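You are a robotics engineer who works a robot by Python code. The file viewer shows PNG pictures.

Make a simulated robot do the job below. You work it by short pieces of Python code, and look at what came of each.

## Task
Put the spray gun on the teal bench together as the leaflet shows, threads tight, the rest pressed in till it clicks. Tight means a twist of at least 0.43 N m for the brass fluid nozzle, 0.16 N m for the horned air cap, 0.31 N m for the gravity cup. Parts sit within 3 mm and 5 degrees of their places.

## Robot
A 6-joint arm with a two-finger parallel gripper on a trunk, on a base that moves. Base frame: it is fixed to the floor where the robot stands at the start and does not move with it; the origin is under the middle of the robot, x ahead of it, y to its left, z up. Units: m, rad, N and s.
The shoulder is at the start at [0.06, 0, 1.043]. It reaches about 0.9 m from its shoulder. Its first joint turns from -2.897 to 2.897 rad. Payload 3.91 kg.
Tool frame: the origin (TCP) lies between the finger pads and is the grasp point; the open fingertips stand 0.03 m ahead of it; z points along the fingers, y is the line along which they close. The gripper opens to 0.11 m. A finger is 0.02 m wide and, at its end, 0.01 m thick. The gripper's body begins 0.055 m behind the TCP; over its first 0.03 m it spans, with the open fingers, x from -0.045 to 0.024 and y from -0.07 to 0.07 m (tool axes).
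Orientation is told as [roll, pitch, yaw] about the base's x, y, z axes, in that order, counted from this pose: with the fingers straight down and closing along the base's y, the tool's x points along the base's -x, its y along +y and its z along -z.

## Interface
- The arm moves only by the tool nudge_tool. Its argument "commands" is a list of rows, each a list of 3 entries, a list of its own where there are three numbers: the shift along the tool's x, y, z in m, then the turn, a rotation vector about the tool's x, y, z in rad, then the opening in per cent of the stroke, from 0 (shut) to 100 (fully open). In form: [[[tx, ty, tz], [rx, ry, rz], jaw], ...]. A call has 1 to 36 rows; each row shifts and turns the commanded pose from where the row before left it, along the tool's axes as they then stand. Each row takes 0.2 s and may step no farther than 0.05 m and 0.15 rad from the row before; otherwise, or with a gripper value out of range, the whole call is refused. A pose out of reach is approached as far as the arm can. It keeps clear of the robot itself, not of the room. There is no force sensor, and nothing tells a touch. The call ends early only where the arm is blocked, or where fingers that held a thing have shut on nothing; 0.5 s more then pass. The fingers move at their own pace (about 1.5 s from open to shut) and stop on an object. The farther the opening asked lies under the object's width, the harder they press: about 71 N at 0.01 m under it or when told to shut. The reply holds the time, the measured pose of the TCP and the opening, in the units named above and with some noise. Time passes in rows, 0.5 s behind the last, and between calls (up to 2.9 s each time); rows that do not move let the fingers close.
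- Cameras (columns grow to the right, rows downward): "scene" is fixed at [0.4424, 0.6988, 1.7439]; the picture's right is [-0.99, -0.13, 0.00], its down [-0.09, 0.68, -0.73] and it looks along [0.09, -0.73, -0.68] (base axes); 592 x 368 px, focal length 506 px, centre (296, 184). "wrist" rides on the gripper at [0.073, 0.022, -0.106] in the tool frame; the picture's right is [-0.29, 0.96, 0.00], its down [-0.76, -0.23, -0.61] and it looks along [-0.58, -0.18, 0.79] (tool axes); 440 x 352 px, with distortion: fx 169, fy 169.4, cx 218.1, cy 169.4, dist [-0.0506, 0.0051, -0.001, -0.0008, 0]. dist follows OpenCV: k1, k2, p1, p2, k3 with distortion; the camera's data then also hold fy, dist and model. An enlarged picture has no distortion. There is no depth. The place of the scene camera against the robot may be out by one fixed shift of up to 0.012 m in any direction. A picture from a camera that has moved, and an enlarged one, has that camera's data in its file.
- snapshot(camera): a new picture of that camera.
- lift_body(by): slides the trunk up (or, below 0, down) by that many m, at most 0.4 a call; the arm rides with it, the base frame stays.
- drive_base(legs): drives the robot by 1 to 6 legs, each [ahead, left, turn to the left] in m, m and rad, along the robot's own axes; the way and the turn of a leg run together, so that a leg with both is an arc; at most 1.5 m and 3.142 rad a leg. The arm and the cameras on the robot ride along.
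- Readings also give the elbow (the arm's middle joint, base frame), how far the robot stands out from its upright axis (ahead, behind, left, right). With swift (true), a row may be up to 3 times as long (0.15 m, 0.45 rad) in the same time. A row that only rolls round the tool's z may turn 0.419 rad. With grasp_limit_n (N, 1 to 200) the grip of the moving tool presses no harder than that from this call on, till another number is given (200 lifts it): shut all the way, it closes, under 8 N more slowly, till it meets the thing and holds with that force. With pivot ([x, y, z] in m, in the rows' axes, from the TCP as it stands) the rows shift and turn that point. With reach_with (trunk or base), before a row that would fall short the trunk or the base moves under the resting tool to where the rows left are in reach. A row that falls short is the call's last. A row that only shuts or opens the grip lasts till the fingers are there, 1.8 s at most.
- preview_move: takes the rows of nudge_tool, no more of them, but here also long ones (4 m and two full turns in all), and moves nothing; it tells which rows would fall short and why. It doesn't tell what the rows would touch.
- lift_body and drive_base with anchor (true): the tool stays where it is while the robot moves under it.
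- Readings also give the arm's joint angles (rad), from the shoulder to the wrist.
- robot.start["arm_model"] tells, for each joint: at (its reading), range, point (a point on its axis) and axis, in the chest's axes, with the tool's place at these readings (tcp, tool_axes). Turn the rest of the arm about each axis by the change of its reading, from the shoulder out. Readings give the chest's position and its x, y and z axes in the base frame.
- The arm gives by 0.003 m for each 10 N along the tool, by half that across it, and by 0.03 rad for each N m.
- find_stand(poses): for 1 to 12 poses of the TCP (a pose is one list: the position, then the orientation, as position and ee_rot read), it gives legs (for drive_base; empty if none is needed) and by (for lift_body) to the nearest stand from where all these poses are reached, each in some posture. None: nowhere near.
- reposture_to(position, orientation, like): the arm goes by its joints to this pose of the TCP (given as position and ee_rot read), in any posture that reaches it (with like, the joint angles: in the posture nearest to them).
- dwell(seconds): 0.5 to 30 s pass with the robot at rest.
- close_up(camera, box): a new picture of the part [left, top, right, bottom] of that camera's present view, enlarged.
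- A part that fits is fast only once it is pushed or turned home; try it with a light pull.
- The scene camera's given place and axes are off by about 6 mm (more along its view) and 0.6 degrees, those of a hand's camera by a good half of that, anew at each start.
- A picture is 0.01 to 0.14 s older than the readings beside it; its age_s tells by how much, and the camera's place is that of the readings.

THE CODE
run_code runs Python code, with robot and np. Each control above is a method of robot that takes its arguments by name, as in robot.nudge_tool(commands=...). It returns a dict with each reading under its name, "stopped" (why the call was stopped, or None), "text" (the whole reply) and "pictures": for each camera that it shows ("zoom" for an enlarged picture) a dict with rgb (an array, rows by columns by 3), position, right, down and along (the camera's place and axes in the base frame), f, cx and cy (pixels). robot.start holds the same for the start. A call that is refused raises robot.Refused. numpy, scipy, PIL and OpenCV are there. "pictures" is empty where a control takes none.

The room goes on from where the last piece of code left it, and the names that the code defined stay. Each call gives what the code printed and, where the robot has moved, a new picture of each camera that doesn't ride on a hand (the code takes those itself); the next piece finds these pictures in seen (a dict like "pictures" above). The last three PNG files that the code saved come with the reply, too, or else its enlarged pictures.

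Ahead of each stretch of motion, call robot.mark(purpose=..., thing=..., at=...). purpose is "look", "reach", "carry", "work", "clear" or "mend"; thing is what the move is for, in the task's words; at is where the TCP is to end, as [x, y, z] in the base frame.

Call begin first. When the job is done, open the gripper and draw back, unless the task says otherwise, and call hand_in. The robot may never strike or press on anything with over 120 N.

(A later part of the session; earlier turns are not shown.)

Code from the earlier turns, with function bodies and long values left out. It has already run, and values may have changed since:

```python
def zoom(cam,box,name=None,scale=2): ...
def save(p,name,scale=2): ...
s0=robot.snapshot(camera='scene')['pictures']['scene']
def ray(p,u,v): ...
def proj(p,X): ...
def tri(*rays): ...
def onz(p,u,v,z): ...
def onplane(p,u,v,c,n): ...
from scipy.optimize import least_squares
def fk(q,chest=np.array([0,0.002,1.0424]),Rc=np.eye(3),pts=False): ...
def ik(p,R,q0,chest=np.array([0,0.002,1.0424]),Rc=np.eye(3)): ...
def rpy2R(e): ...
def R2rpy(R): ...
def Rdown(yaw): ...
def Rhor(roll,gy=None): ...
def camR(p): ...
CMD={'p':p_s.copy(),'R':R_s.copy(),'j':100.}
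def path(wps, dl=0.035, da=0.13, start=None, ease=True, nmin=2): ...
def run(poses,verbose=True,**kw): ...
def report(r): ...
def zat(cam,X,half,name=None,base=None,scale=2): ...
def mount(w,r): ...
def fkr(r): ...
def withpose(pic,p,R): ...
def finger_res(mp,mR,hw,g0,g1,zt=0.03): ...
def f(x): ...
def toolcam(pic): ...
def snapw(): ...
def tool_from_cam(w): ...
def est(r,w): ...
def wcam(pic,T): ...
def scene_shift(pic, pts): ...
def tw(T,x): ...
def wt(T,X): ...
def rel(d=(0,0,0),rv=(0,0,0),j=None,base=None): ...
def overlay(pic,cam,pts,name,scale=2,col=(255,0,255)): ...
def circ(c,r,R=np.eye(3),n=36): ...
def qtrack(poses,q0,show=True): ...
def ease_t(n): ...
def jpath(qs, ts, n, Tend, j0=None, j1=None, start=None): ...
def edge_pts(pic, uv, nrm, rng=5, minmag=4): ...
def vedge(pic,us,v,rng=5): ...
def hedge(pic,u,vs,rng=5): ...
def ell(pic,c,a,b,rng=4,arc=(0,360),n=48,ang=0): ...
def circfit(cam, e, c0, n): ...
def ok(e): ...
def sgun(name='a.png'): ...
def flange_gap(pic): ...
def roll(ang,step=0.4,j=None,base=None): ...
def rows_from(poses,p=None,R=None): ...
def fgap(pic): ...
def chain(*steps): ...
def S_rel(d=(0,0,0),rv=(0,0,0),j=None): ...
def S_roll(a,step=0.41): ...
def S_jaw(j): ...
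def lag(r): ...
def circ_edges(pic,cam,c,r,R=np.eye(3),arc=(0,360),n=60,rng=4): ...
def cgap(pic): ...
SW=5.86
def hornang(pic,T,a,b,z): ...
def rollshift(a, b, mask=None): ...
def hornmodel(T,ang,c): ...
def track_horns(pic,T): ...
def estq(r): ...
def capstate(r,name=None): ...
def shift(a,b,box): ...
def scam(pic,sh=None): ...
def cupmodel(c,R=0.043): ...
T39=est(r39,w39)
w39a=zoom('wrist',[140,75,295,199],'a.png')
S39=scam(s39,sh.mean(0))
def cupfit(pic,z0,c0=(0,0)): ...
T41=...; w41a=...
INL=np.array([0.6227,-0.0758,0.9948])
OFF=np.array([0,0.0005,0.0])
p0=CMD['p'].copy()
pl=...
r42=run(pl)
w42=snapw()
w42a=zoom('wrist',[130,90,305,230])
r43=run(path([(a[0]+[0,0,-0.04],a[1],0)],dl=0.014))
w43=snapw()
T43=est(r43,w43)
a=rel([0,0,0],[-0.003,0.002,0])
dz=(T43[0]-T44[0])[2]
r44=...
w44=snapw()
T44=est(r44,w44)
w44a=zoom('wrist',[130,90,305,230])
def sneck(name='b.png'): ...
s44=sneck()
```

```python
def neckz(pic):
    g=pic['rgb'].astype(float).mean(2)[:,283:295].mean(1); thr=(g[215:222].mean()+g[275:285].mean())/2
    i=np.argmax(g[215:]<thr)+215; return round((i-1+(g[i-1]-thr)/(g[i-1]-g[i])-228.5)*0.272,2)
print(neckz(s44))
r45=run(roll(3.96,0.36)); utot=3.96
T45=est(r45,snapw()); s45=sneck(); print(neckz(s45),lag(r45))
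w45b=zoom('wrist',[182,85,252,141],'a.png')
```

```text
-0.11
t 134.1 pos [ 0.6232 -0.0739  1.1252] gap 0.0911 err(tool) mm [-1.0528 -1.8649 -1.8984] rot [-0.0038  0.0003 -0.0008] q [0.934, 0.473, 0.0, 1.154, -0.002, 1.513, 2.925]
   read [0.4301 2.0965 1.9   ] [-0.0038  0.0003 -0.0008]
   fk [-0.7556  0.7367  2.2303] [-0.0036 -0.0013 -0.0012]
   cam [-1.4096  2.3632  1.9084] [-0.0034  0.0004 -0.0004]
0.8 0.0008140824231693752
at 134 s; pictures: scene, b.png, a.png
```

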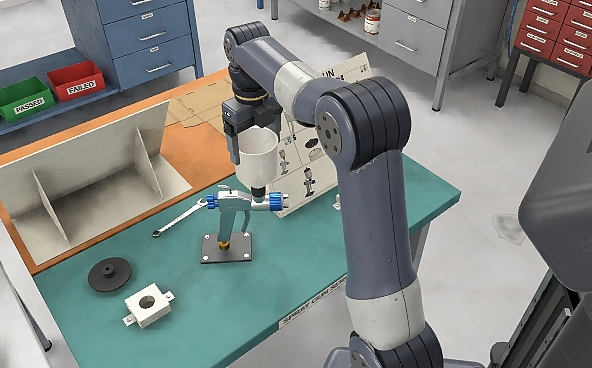

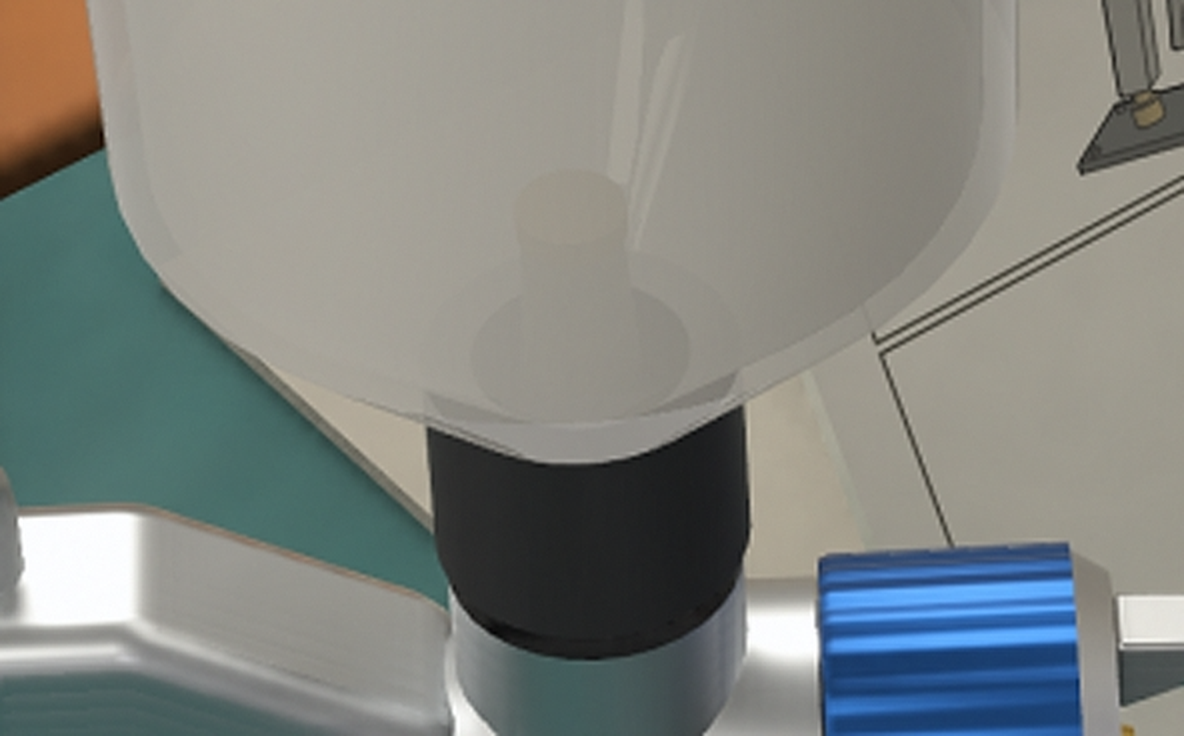

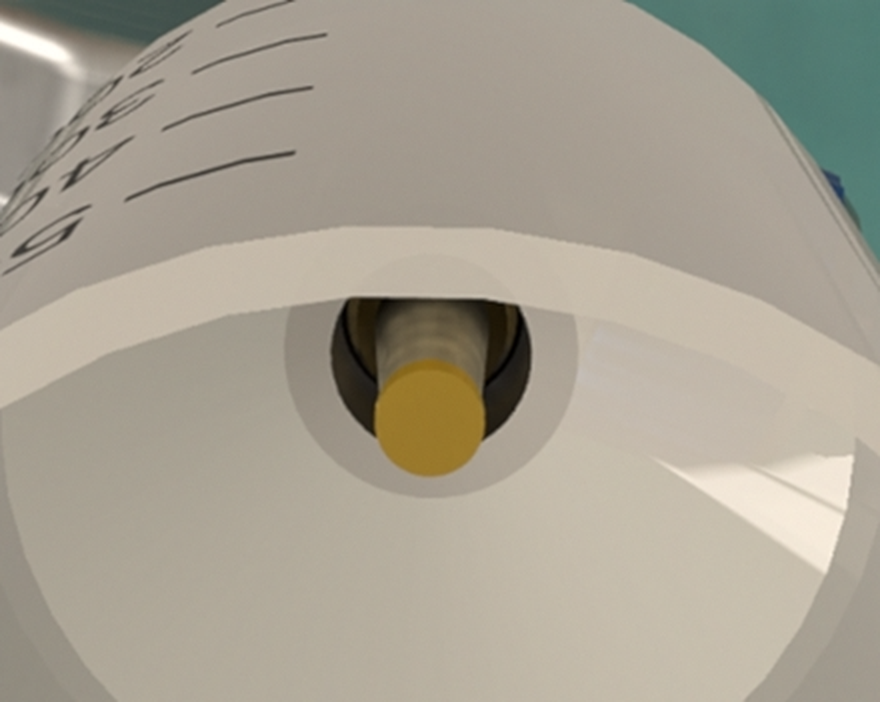

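```python
for k in range(2):
    r=run(chain(S_jaw(95),S_roll(-SW,0.419)),grasp_limit_n=13)
    cf=cupfit(zoom('wrist',[130,90,305,230]),0.003); print(cf,neckz(sneck(None)))
    d=np.clip(cf[0][:2]/1000,-0.0015,0.0015) if np.linalg.norm(cf[0][:2])>0.9 else np.zeros(2)
    r=run(chain(S_jaw(0),S_rel([d[0],d[1],0.0012],[0,0,0.14]),S_roll(SW-0.14))); utot+=SW
    L=lag(r); print(utot,neckz(sneck()),L)
    if L>0.009 or r['stopped']: break
w46b=zoom('wrist',[182,85,252,141],'a.png')
```

```text
t 137.8 pos [ 0.6225 -0.0753  1.1235] gap 0.1043 err(tool) mm [-0.7455 -0.0449 -0.2005] rot [ 0.0006  0.0022 -0.005 ] q [0.937, 0.476, 0.0, 1.159, 0.003, 1.504, -2.943]
(array([-0.8811, -0.4833,  1.0682]), np.float64(0.057261498204543015), 51) 0.8
t 142.5 pos [ 0.623  -0.0758  1.1218] gap 0.0913 err(tool) mm [0.6462 0.5058 0.3006] rot [0.0012 0.0003 0.0012] q [0.935, 0.476, 0.0, 1.162, 0.003, 1.501, 2.923]
9.82 2.2 0.0003915668308755845
t 146.2 pos [ 0.6229 -0.0757  1.1219] gap 0.1046 err(tool) mm [0.6645 0.2449 0.2004] rot [-0.0004 -0.0028 -0.006 ] q [0.935, 0.476, 0.0, 1.162, 0.002, 1.501, -2.941]
(array([-0.6134,  0.2239,  1.2592]), np.float64(0.050007632013210346), 68) 2.2
t 150.9 pos [ 0.6223 -0.0751  1.1202] gap 0.0918 err(tool) mm [-0.3442  0.4424  0.699 ] rot [-0.0028 -0.0017  0.0072] q [0.934, 0.476, 0.0, 1.164, 0.0, 1.501, 2.932]
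15.68 3.65 -0.006396063975263566
at 151 s; pictures: scene, b.png, a.png
```

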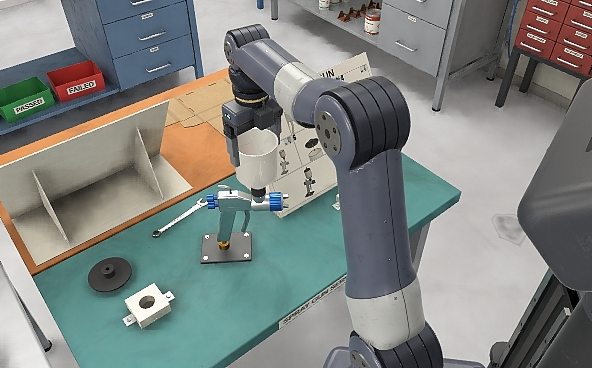

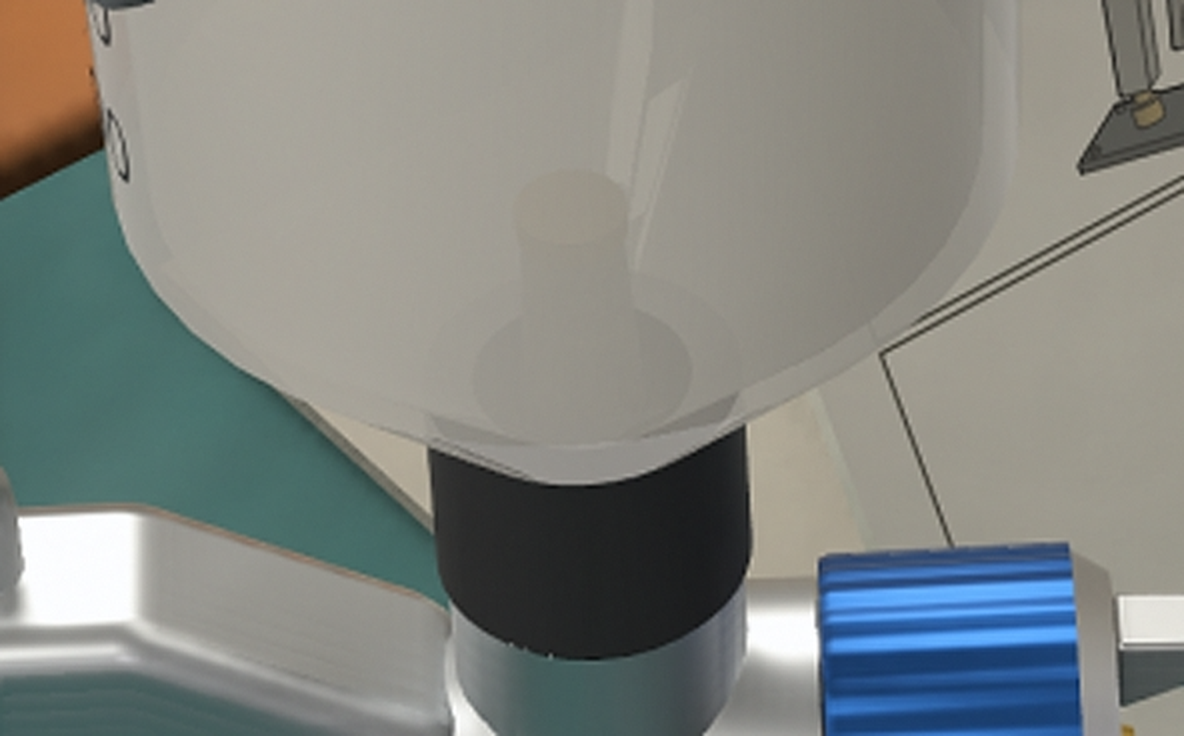

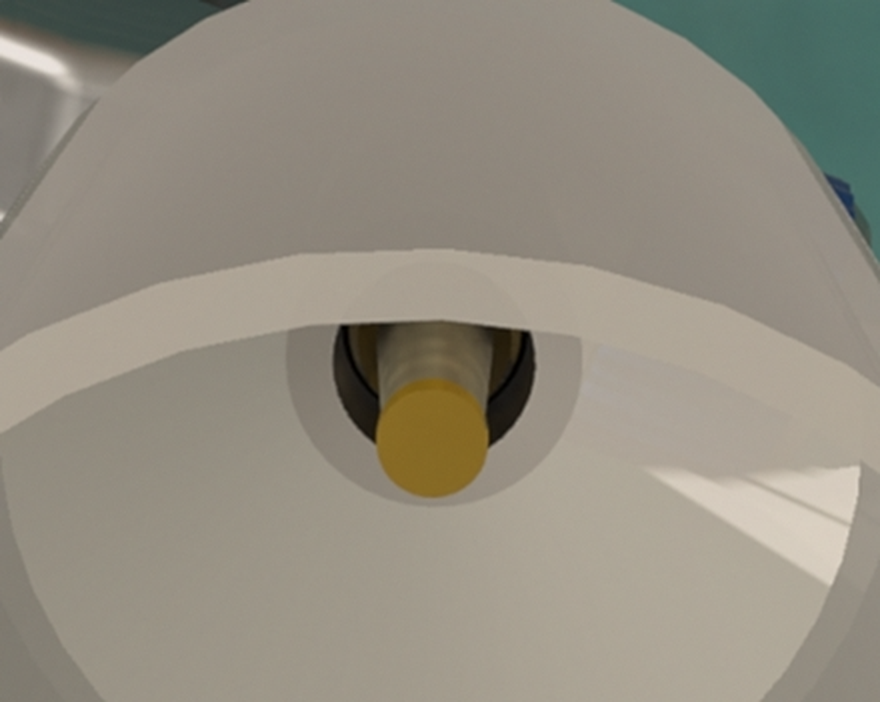

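```python
r=run(chain(S_jaw(95),S_roll(-4.6,0.419),S_jaw(0)),grasp_limit_n=18); L0=lag(r); print(L0)
r=run(chain(S_rel([0,0,0.0006],[0,0,0.14]),S_roll(2.6))); utot+=2.74; L=lag(r); print(utot,L,neckz(sneck(None)))
k=0
while L<0.021 and k<9 and not r['stopped']:
    st=0.1 if L<0.009 else 0.05
    r=run(roll(st),verbose=False); utot+=st; L=lag(r); k+=1; print(round(utot,2),round(L,4),r['joint angles'][6],r['finger_gap'],neckz(sneck(None)))
r47=r; s47=sneck(); w47=zoom('wrist',[130,60,305,200],'a.png')
```

```text
t 155.0 pos [ 0.6225 -0.075   1.1203] gap 0.0926 err(tool) mm [0.2629 0.2313 0.5996] rot [-0.0025  0.002   0.001 ] q [0.934, 0.476, 0.0, 1.164, 0.0, 1.501, -1.674]
0.00022902231721549457
t 157.0 pos [ 0.6227 -0.0751  1.1201] gap 0.0925 err(tool) mm [-0.1596 -0.0926  0.2   ] rot [ 0.0022 -0.0003  0.001 ] q [0.935, 0.476, 0.0, 1.166, 0.0, 1.497, 1.065]
18.42 0.0002117434378665629 4.33
18.52 0.0032 1.162 0.0925 4.36
18.62 0.0143 1.251 0.0925 4.38
18.67 0.0143 1.3 0.0925 4.37
18.72 0.0177 1.347 0.0925 4.4
18.77 0.0201 1.396 0.0925 4.41
18.82 0.013 1.452 0.0925 4.42
18.87 0.0224 1.494 0.0926 4.42
at 160 s; pictures: scene, b.png, a.png
```

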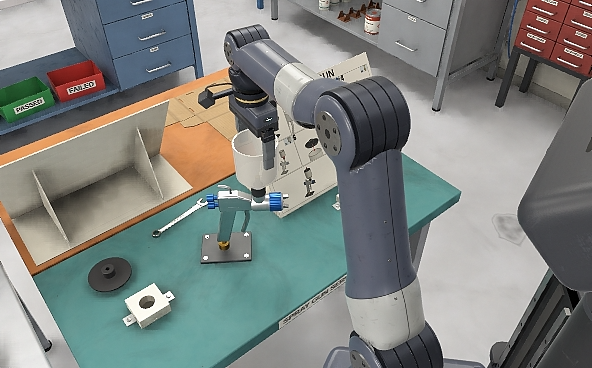

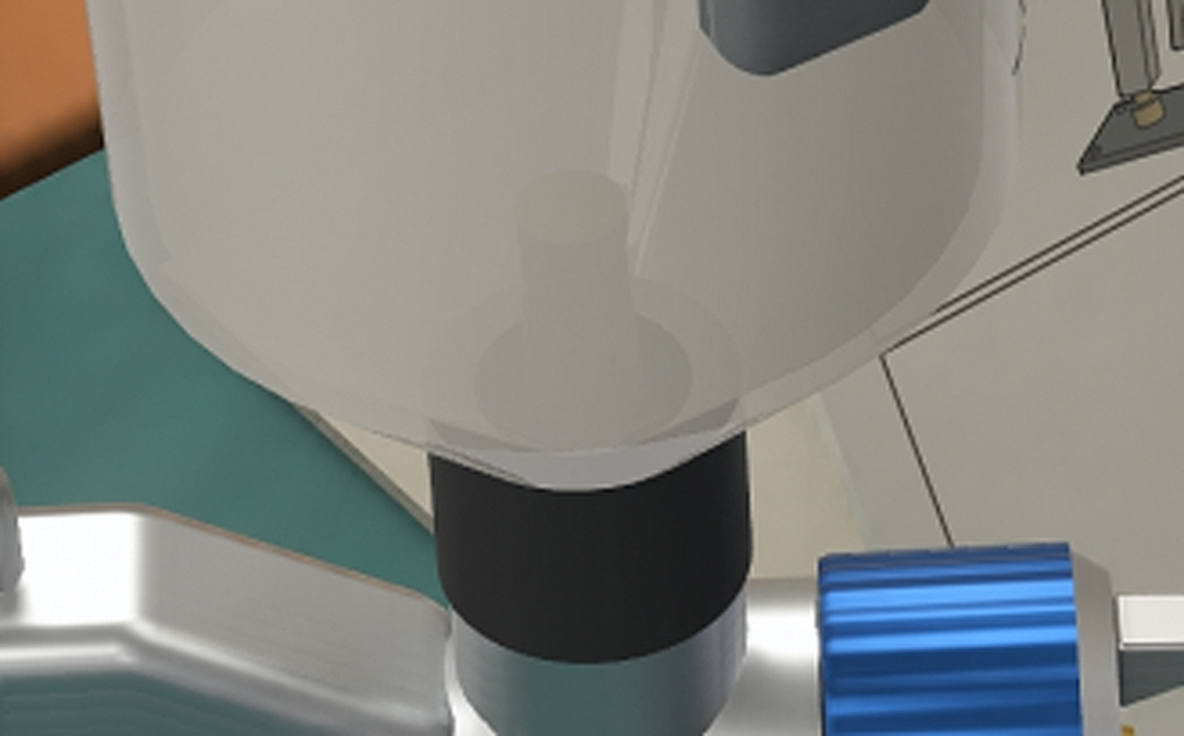

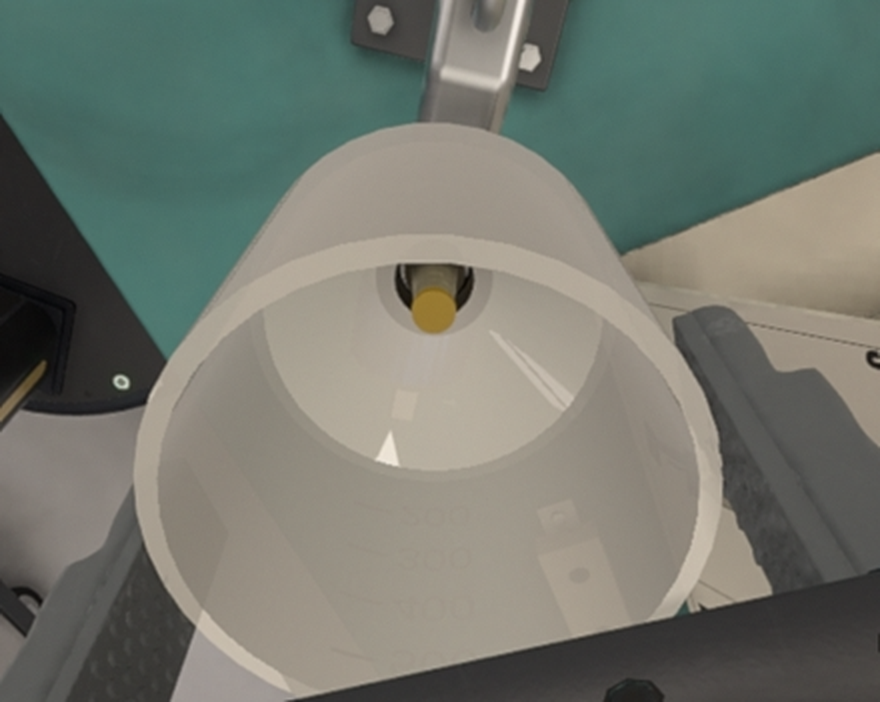

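```python
wa=zoom('wrist',[0,0,160,128])
robot.mark(purpose='clear',thing='gravity cup',at=(INL+[0,0,0.18]).tolist())
r48=run(chain(S_jaw(97))); print(lag(r48))
wb=zoom('wrist',[0,0,160,128]); print(rollshift(wa,wb))
w48=snapw(); T48=est(r48,w48); cf=cupfit(zoom('wrist',[130,90,305,230]),0.002); RIM=tw(T48,cf[0]/1000); print(cf,RIM, 'cmd-frame rim',CMD['p']+CMD['R']@cf[0]/1000)
RIMC=CMD['p']+CMD['R']@cf[0]/1000
s48=sneck('b.png'); print(neckz(s48))
sl=zoom('scene',[80,250,140,298],'a.png')
SL=scam(sl,np.array([-0.0006,0.0003,-0.0006]))
print(tri(ray(S39,398/2,416/2),ray(wcam(w41a,T41),709/2,409/2)))
```

```text
t 161.0 pos [ 0.6231 -0.0756  1.1192] gap 0.1065 err(tool) mm [-0.1966  0.625   1.1009] rot [ 0.0014 -0.0021  0.004 ] q [0.934, 0.476, 0.0, 1.166, 0.0, 1.497, 1.518]
-0.0023845775292084723
(array([-0.0015, -0.0003,  0.0236]), 64)
   read [ 0.2499 -0.6065 -1.1004] [ 0.0014 -0.0021  0.004 ]
   fk [-0.0147 -0.5717 -0.3731] [-0.0001 -0.0018  0.0018]
   cam [-1.6055  0.7364 -0.2001] [ 0.0014 -0.0021  0.0013]
(array([-1.2897, -0.4947,  1.8062]), np.float64(0.049403084473886166), 56) [ 0.6211 -0.0756  1.1179] cmd-frame rim [ 0.6215 -0.0754  1.1185]
4.41
(array([0.9468, 0.0644, 0.8373]), [np.float64(0.00047777898018589506), np.float64(0.00047777898018576523)])
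at 161 s; pictures: scene, b.png, a.png
```

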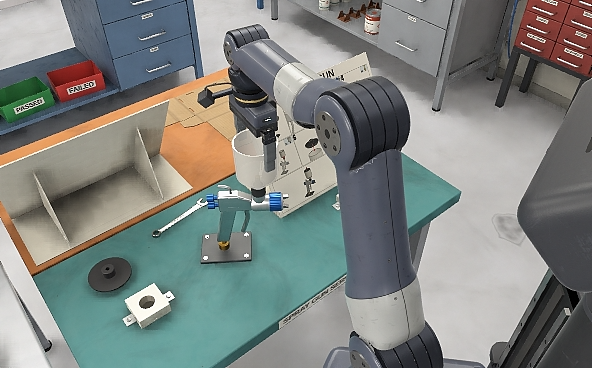

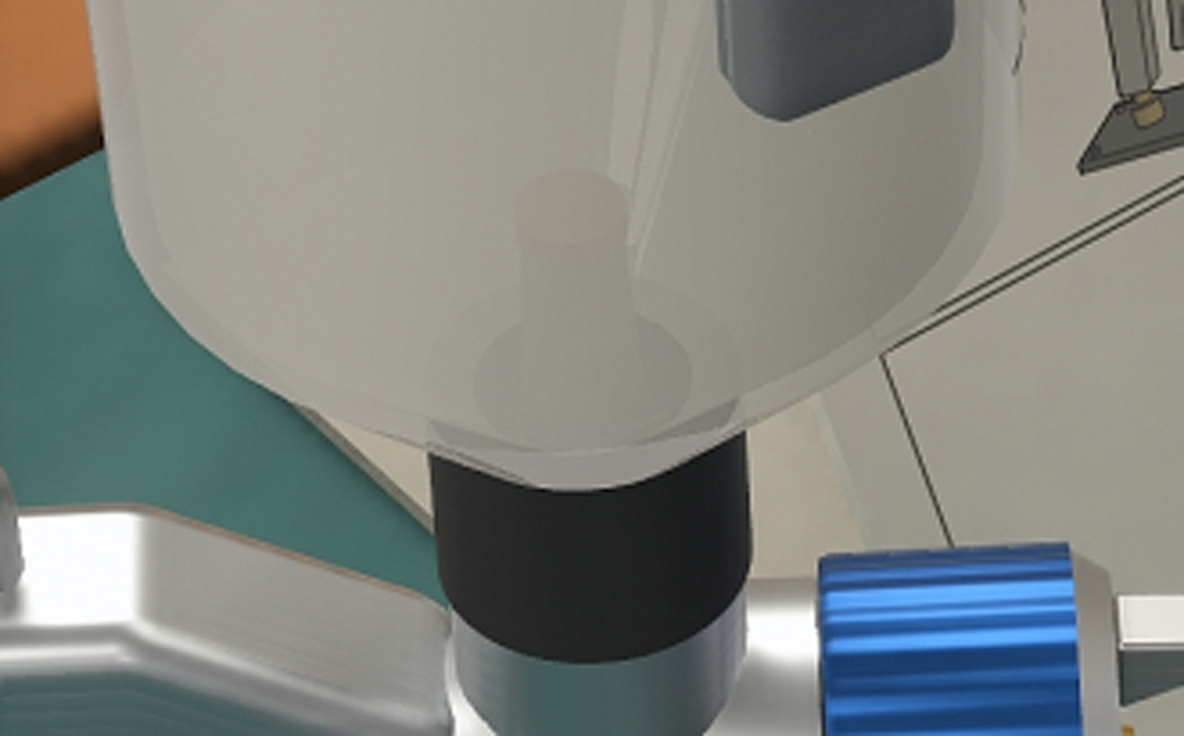

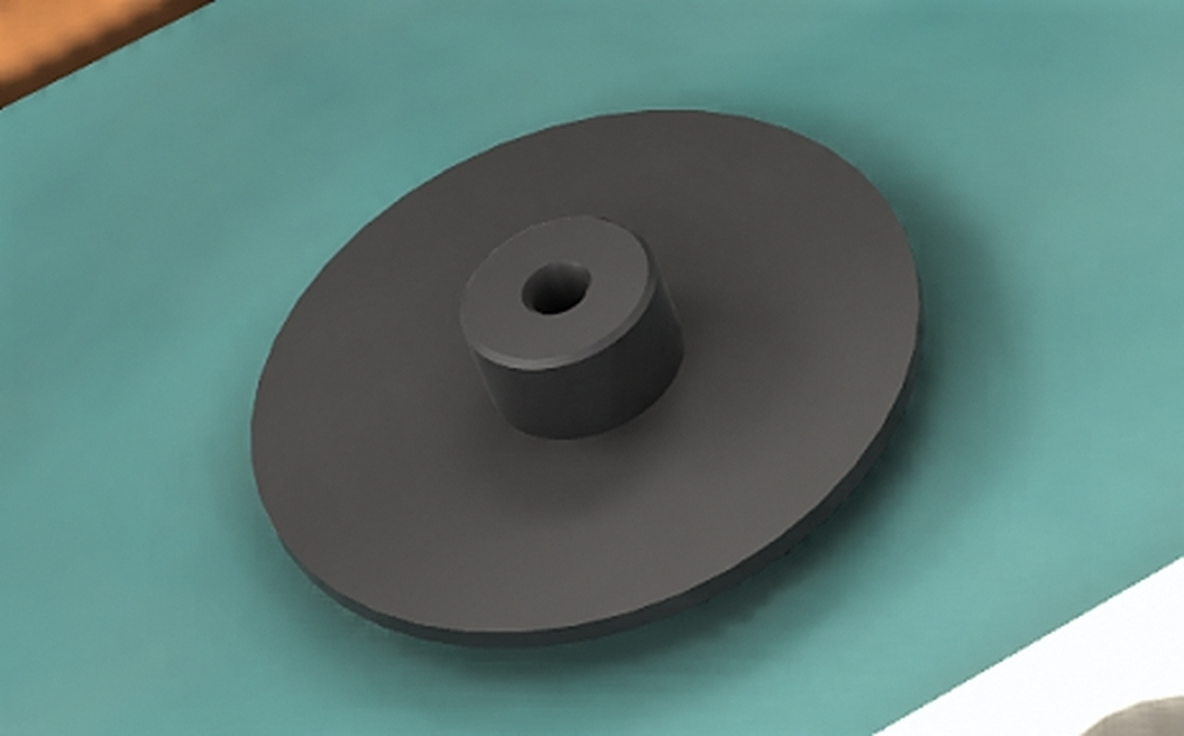

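```python
print([onz(s0,u,v,1.06) for u,v in[(168,100),(0,166)]])
LID=onz(SL,556/2,288/2,0.833); print(LID)
YL=R2rpy(CMD['R'])[2]; print(YL)
p0=CMD['p'].copy(); R=Rdown(-2.35)
robot.mark(purpose='reach',thing='cup lid',at=[LID[0],LID[1],0.844])
pl=path([(p0+[0,0,0.046],CMD['R'],97),(p0+[0.07,0.03,0.055],R,80),(p0+[0.16,0.068,0.02],R,60),(LID+[-0.02,-0.008,0.12],R,42),(LID+[0,0,0.046],R,40)],dl=0.036)
print(np.array([x[0] for x in pl])); print(robot.preview_move(commands=rows_from(pl))['text'])
r49=run(pl)
w49=snapw(); T49=est(r49,w49)
w49a=zoom('wrist',[150,75,285,183],'a.png')
s49=zat('scene',LID+[0,0,0.005],27,'b.png')
```

```text
[array([ 0.8808, -0.2835,  1.06  ]), array([ 1.1487, -0.0041,  1.06  ])]
[0.9492 0.0611 0.833 ]
-2.449994803416076
[[ 0.6229 -0.075   1.1383]
 [ 0.6229 -0.075   1.1644]
 [ 0.639  -0.0681  1.1717]
 [ 0.6784 -0.0512  1.175 ]
 [ 0.7109 -0.0373  1.1733]
 [ 0.7419 -0.0242  1.1627]
 [ 0.7708 -0.012   1.1475]
 [ 0.796  -0.0015  1.1315]
 [ 0.8204  0.0086  1.1117]
 [ 0.844   0.0183  1.0881]
 [ 0.8663  0.0275  1.0617]
 [ 0.8868  0.0359  1.0331]
 [ 0.9051  0.0433  1.0034]
 [ 0.9205  0.0496  0.9733]
 [ 0.9327  0.0545  0.9434]
 [ 0.9423  0.0583  0.9112]
 [ 0.9472  0.0603  0.8893]
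 [ 0.9492  0.0611  0.879 ]]
every row is in reach
t 165.5 pos [0.951  0.061  0.8779] gap 0.0469 err(tool) mm [1.2431 1.3514 1.1   ] rot [ 0.    -0.003  0.   ] q [0.382, 1.239, 0.0, 0.56, -0.002, 1.34, 1.965]
   read [ 1.835  -0.0652 -1.1   ] [ 0.    -0.003  0.   ]
   fk [ 1.6329 -0.1131  0.8166] [-0.0015 -0.0011 -0.0036]
   cam [-1.2672 -0.5954 -1.4385] [-0.0011 -0.0012 -0.0001]
at 165 s; pictures: scene, a.png, b.png
```

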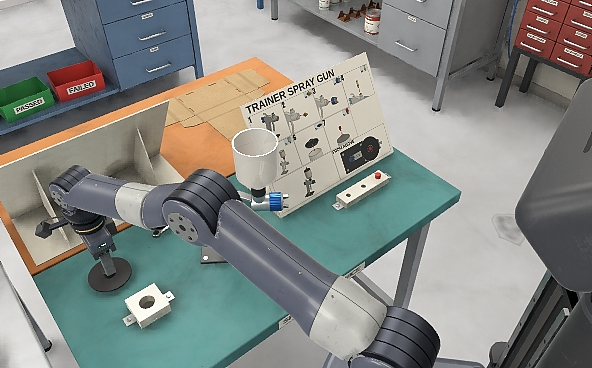

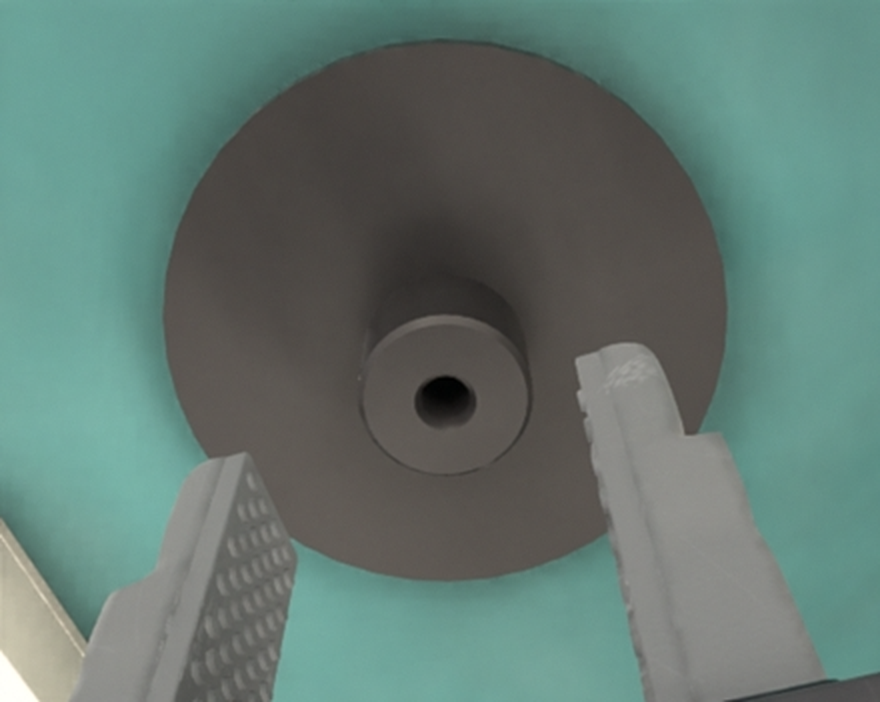

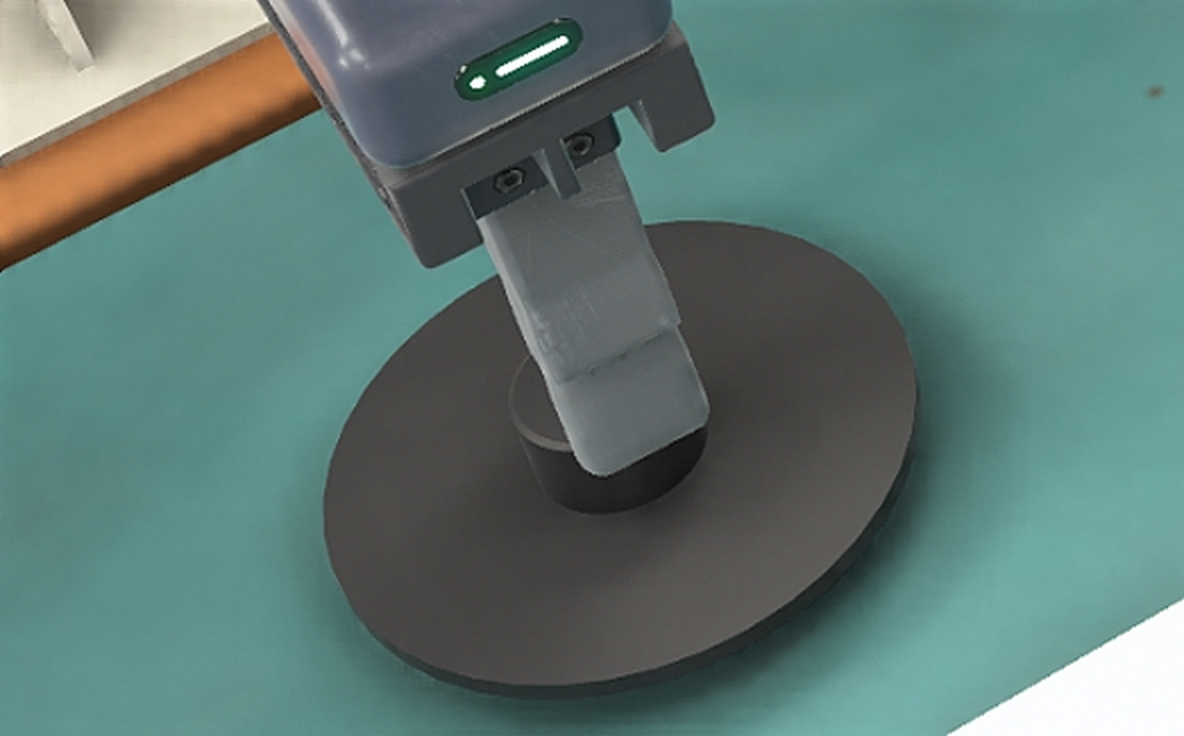

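```python
tc=toolcam(w49a); W49=wcam(w49a,T49)
e=ell(w49a,(445.5,311),281.5,270,3,arc=(150,385),n=90)
es=circ_edges(sl,SL,LID-[0,0,0.019],0.047,arc=(-170,-10),rng=6)
for z in (0.062,0.064,0.066):
    a=circfit(tc,e,[0,0,z],[0,0,1]); print(a[0]*1000,a[1]*1000,a[2]*1000)
b=circfit(SL,es,LID-[0,0,0.019],[0,0,1]); print(b)
Xd,er=tri(ray(SL,*proj(SL,b[0])[0]),ray(W49,*proj(tc,a[0])[0])); print('disc',Xd,er,wt(T49,Xd)*1000)
Xk,er=tri(ray(SL,556/2,288/2),ray(W49,445.5/2,402/2)); print('knob',Xk,er,wt(T49,Xk)*1000)
Xk,er=tri(ray(wcam(w39a,T39),713/2,469/2),ray(W49,445.5/2,402/2),ray(wcam(w41a,T41),709/2,409/2)); print('knob wrist only',Xk,er,wt(T49,Xk)*1000)
```

```text
[ 2.1695  3.3105 62.    ] 45.896575415933874 0.1313686595854277
[ 1.3206  3.059  64.    ] 46.44688903498855 0.13181607864153067
[ 0.4717  2.8075 66.    ] 46.997217245419975 0.13222768171703217
(array([0.9496, 0.0604, 0.814 ]), np.float64(0.04758499262374875), np.float64(3.531234879197015e-05))
disc [0.9514 0.0585 0.8108] [np.float64(0.0002383035938808387), np.float64(0.00023830359388099761)] [-0.4742  2.6588 67.6496]
knob [0.9514 0.0586 0.8291] [np.float64(0.00020897617417781606), np.float64(0.00020897617417783393)] [-0.4761  2.5945 49.3385]
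knob wrist only [0.9516 0.059  0.8289] [np.float64(0.00015554003769641952), np.float64(0.00028897677461798844), np.float64(0.0004158774033243146)] [-0.0412  2.4362 49.5222]
at 165 s; pictures: none, as the robot has not moved
```

```python
r50=run(path([rel([-0.0002,0.0025,0.036],[0.001,0.001,0],j=34)],dl=0.014))
def lidfit(pic,z0,c0=(0,0),R=0.0474):
    tc=toolcam(pic)
    e=circ_edges(pic,tc,[c0[0],c0[1],z0],R,arc=(-70,80),n=70,rng=6)
    def f(x):
        X=np.array([onz(tc,u,v,x[2]) for u,v in e]); return (np.linalg.norm(X[:,:2]-x[:2],axis=1)-R)*1000
    s=least_squares(f,[0,0,z0],x_scale=0.001,loss='cauchy',f_scale=0.1); return s.x*1000,np.median(np.abs(s.fun)),len(e)
w50a=zoom('wrist',[145,88,290,204],'a.png'); print(lidfit(w50a,0.0315))
overlay(w50a,toolcam(w50a),np.r_[circ([0,0,0.0315],0.0474),circ([0,0,0.0135],0.013),circ([0,0,0.0135],0.0045)],'a.png',col=(255,0,0))
s50=zat('scene',LID+[0,0,0.005],27,'b.png')
```

```text
t 166.8 pos [0.9526 0.0596 0.8426] gap 0.0379 err(tool) mm [1.571  0.9739 0.4006] rot [-0.    -0.003  0.   ] q [0.384, 1.3, 0.0, 0.546, -0.002, 1.297, 1.965]
(array([-0.4357,  0.1588, 34.07  ]), np.float64(0.083356723998812), 70)
at 167 s; pictures: scene, a.png, b.png
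```

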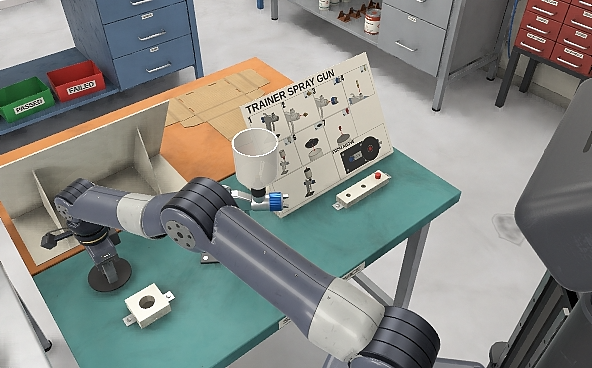

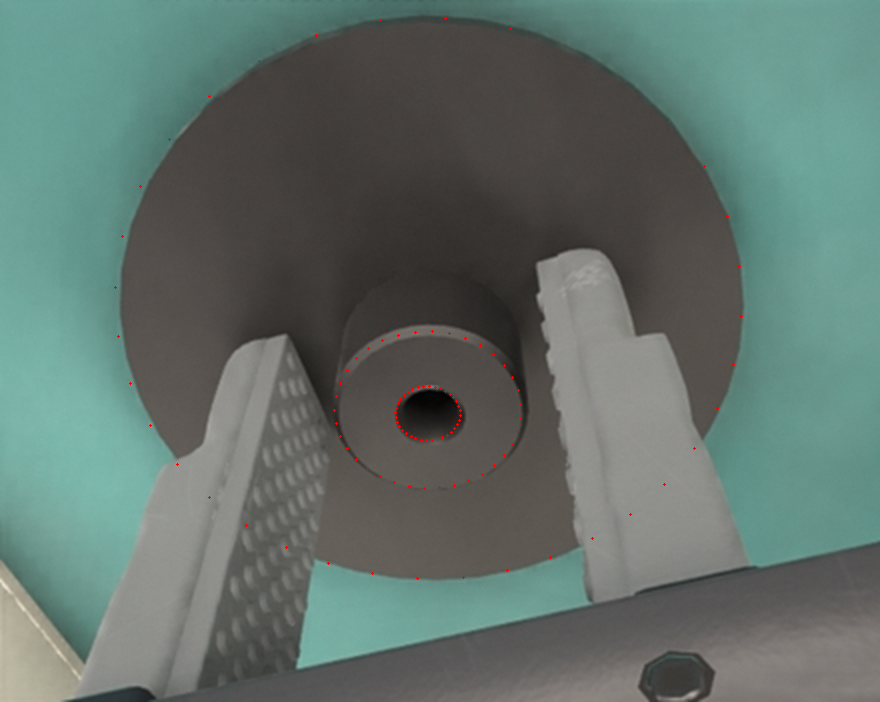

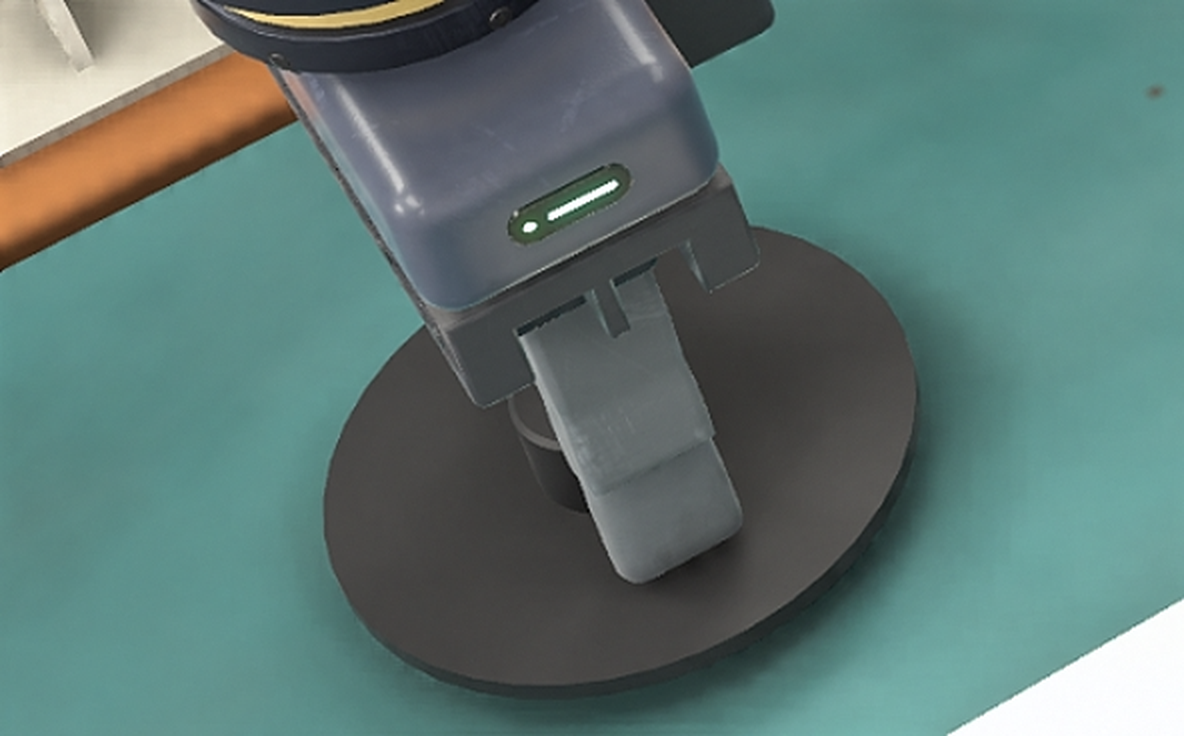

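```python
r51=run(chain(S_jaw(0)),grasp_limit_n=55)
w51a=zoom('wrist',[145,88,290,204]); print(lidfit(w51a,0.0315,R=0.047)); T51=est(r51,snapw())
RIM=np.array([0.6222,-0.0755,1.118])
if 0.023<r51['finger_gap']<0.03:
    robot.mark(purpose='carry',thing='cup lid',at=(RIM+[0,0,0.035]).tolist())
    p0=CMD['p'].copy(); R=CMD['R']
    pl=path([(p0+[-0.004,-0.002,0.05],R,0),(RIM+[0.23,0.095,-0.04],R,0),(RIM+[0.11,0.045,0.062],R,0),(RIM+[-0.0005,0,0.062],R,0)],dl=0.036)
    print(np.array([x[0] for x in pl])); print(robot.preview_move(commands=rows_from(pl))['text'])
    r52=run(pl)
    w52=snapw(); T52=est(r52,w52)
    w52a=zoom('wrist',[140,70,295,194],'a.png'); print(lidfit(w52a,0.0315,R=0.047))
    s52=zat('scene',RIM+[0,0,0.012],29,'b.png')
```

```text
t 167.8 pos [0.9522 0.0594 0.8431] gap 0.0261 err(tool) mm [ 1.1481  0.8294 -0.0997] rot [-0.    -0.002  0.   ] q [0.386, 1.299, 0.0, 0.55, 0.0, 1.295, 1.965]
(array([ 0.5859,  0.0145, 33.1161]), np.float64(0.08849098398262117), 70)
   read [1.3969 0.2339 0.1   ] [-0.    -0.002  0.   ]
   fk [ 0.468  -0.7443  0.6797] [ 0.0028 -0.0021  0.0008]
   cam [-1.5995  0.1115 -1.0159] [-0.0002 -0.0019 -0.0009]
[[ 0.9503  0.0589  0.8568]
 [ 0.9479  0.0577  0.8838]
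 [ 0.9425  0.0553  0.9159]
 [ 0.9322  0.0511  0.9477]
 [ 0.9179  0.0454  0.9789]
 [ 0.9007  0.0387  1.0092]
 [ 0.8819  0.0313  1.0379]
 [ 0.8624  0.0236  1.0647]
 [ 0.843   0.0157  1.0899]
 [ 0.8212  0.0067  1.1175]
 [ 0.797  -0.0035  1.1445]
 [ 0.771  -0.0144  1.1663]
 [ 0.7438 -0.0257  1.1787]
 [ 0.7157 -0.0373  1.18  ]
 [ 0.6856 -0.0496  1.18  ]
 [ 0.6536 -0.0626  1.18  ]
 [ 0.6319 -0.0714  1.18  ]
 [ 0.6217 -0.0755  1.18  ]]
every row is in reach
t 171.9 pos [ 0.6208 -0.0753  1.1806] gap 0.0258 err(tool) mm [-0.4895 -0.7815 -0.5997] rot [-0.003  0.002 -0.001] q [0.939, 0.461, 0.0, 1.009, 0.003, 1.67, 1.41]
   read [-0.9  0.2  0.6] [-0.003  0.002 -0.001]
   fk [-0.0374 -0.7904  0.784 ] [-0.002   0.0022 -0.0015]
   cam [-1.0194 -0.6972  0.272 ] [-0.0019  0.0019 -0.0029]
(array([ 0.3427,  0.0095, 34.0062]), np.float64(0.0673830857953403), 69)
at 172 s; pictures: scene, a.png, b.png
```

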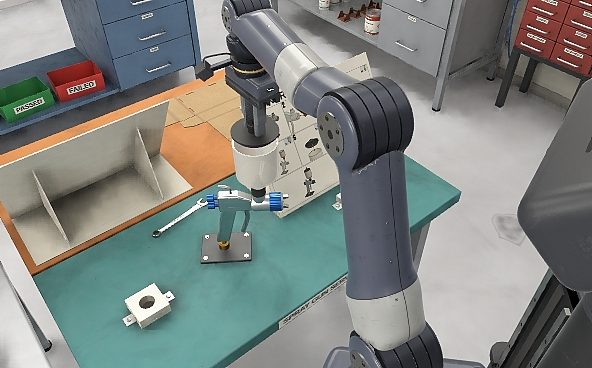

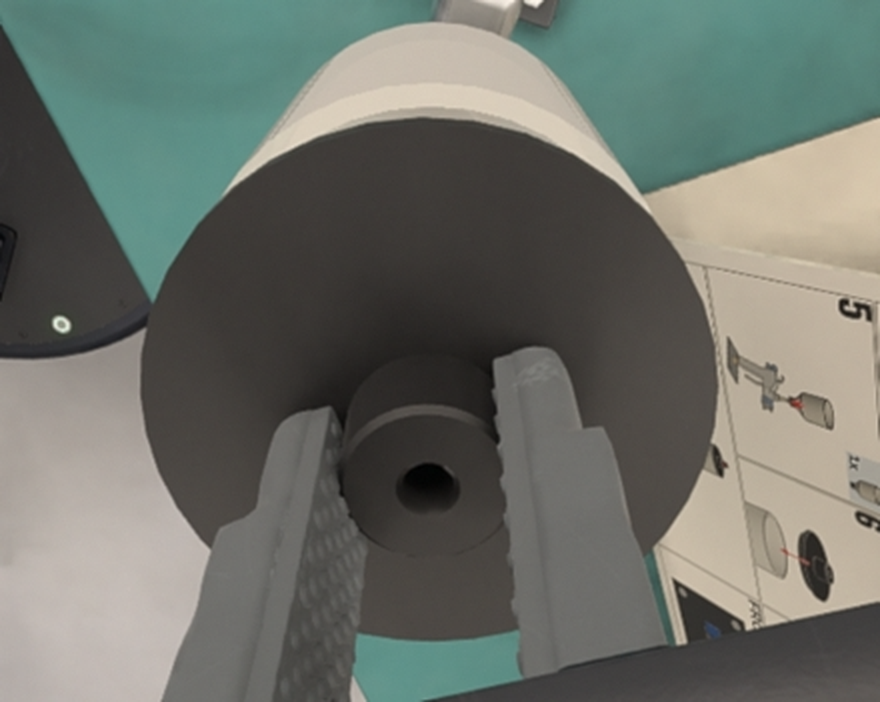

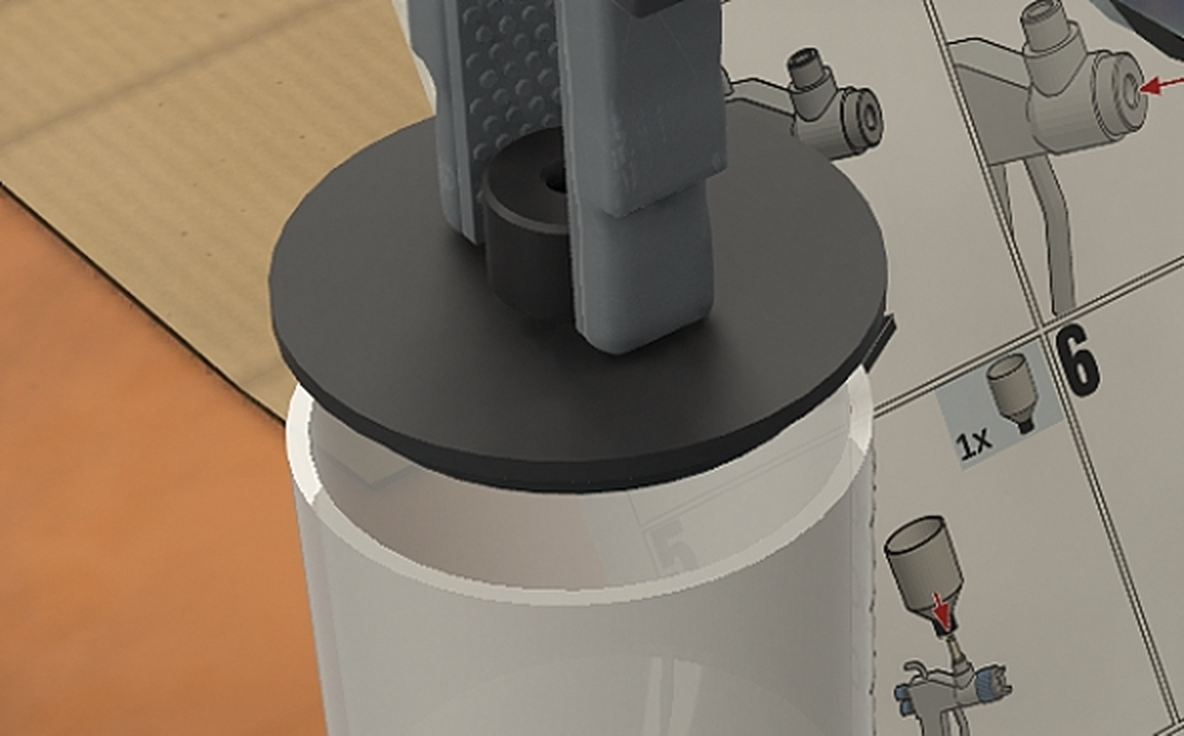

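```python
tc=toolcam(w52a); W52=wcam(w52a,T52)
sh=scene_shift(s52,[((477,246),tw(T52,[0.0097,0.0135,0.03])),((576,330),tw(T52,[0.0097,-0.0135,0.03]))]); print(sh*1000)
S52=scam(s52,sh.mean(0))
def fit3d(sets,R,c0):
    def f(x):
        out=[]
        for cam,e in sets:
            X=np.array([onz(cam,u,v,x[2]) for u,v in e]); out+=list((np.linalg.norm(X[:,:2]-x[:2],axis=1)-x[3])*1000)
        return np.r_[out,(x[3]-R)*300]
    s=least_squares(f,np.r_[c0,R],x_scale=0.001,loss='soft_l1',f_scale=0.1); return s.x,np.median(np.abs(s.fun))
er_s=ell(s52,(580.5,425),294.5,180,3,arc=(-15,195),n=70)
er_w=ok(edge_pts(w52a,np.array([(232,184),(260,149),(300,119),(340,99),(380,88),(410,85),(440,84),(470,85),(500,89),(540,101),(580,122),(610,150),(640,188)])/2,
    np.array([[np.sin(a),-np.cos(a)] for a in np.radians([-58,-45,-32,-20,-10,-4,0,5,12,22,35,47,58])]),2.5))
print(er_w*2)
rim,m=fit3d([(S52,er_s),(W52,er_w)],0.0461,RIM); print('rim',rim,m,wt(T52,rim[:3])*1000)
el_s=np.r_[ell(s52,(578.5,279),309.5,183,3,arc=(170,235),n=25),ell(s52,(578.5,279),309.5,183,3,arc=(305,365),n=25)]
el_w=np.r_[ell(w52a,(428.5,380),287.5,259,3,arc=(140,220),n=30),ell(w52a,(428.5,380),287.5,259,3,arc=(-40,38),n=30),ell(w52a,(428.5,380),287.5,259,3,arc=(74,102),n=10)]
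lid,m=fit3d([(S52,el_s),(W52,el_w)],0.047,tw(T52,[0,0,0.032])); print('lid',lid,m,wt(T52,lid[:3])*1000)
print((rim[:3]-lid[:3])*1000)
```

```text
[[-1.8559 -0.5808  0.1439]
 [-1.9124 -0.5717  0.1569]]
[[235.2226 186.0137]
 [260.1414 149.1414]
 [300.318  119.5088]
 [340.2052  99.5638]
 [380.0347  88.197 ]
 [409.9581  84.4015]
 [440.      83.4   ]
 [469.9128  85.9962]
 [499.2099  92.717 ]
 [607.2209 152.5916]
 [637.4559 189.5898]]
rim [ 0.6225 -0.076   1.1204  0.0461] 0.07350267677180833 [ 0.7456  0.9885 60.1911]
lid [ 0.6218 -0.0756  1.1501  0.0467] 0.0761381920530782 [ 0.736   0.2685 30.4295]
[  0.6101  -0.4607 -29.7606]
at 172 s; pictures: none, as the robot has not moved
```

```python
def refit(pic,cam,c,R,arcs,rng=5):
    for it in range(2):
        e=np.concatenate([circ_edges(pic,cam,c,R,arc=a,n=30,rng=rng if it==0 else 2) for a in arcs])
        c,R,m=circfit(cam,e,c,[0,0,1])
    return c,R,m,len(e)
rs=refit(s52,S52,rim[:3],0.0461,[(5,60),(140,195)]); ls=refit(s52,S52,lid[:3],0.047,[(-45,15),(185,240)]); print(rs,ls,sep='\n')
rw=refit(w52a,W52,rim[:3],0.0461,[(-25,85)],3); lw=refit(w52a,W52,lid[:3],0.047,[(-90,-30),(90,150),(200,225)]); print(rw,lw,sep='\n')
us=np.cross(ray(S52,290,200)[1],[0,0,1]);us/=np.linalg.norm(us); uw=W52['right']
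A=np.array([us[:2],uw[:2]]); b=np.array([us@(rs[0]-ls[0]),uw[:2]@(rw[0]-lw[0])[:2]]); dxy=np.linalg.solve(A,b); print(b*1000,dxy*1000)
overlay(s52,S52,np.r_[circ(rs[0],rs[1],n=72),circ(ls[0],ls[1],n=72)],'a.png',col=(255,0,0))
overlay(w52a,W52,np.r_[circ(rw[0],rw[1],n=72),circ(lw[0],lw[1],n=72)],'b.png',col=(255,0,0))
```

```text
(array([ 0.6225, -0.0761,  1.1204]), np.float64(0.04621845849970883), np.float64(3.049456552282198e-05), 60)
(array([ 0.6211, -0.0752,  1.1501]), np.float64(0.047582393083815656), np.float64(7.654505776900217e-05), 57)
(array([ 0.6224, -0.0756,  1.1204]), np.float64(0.0458330323941893), np.float64(3.017095400199496e-05), 26)
(array([ 0.6219, -0.0755,  1.1501]), np.float64(0.04667954086887398), np.float64(5.052987670255832e-05), 88)
[-1.1702  0.3128] [1.1404 0.2625]
at 172 s; pictures: a.png, b.png
```

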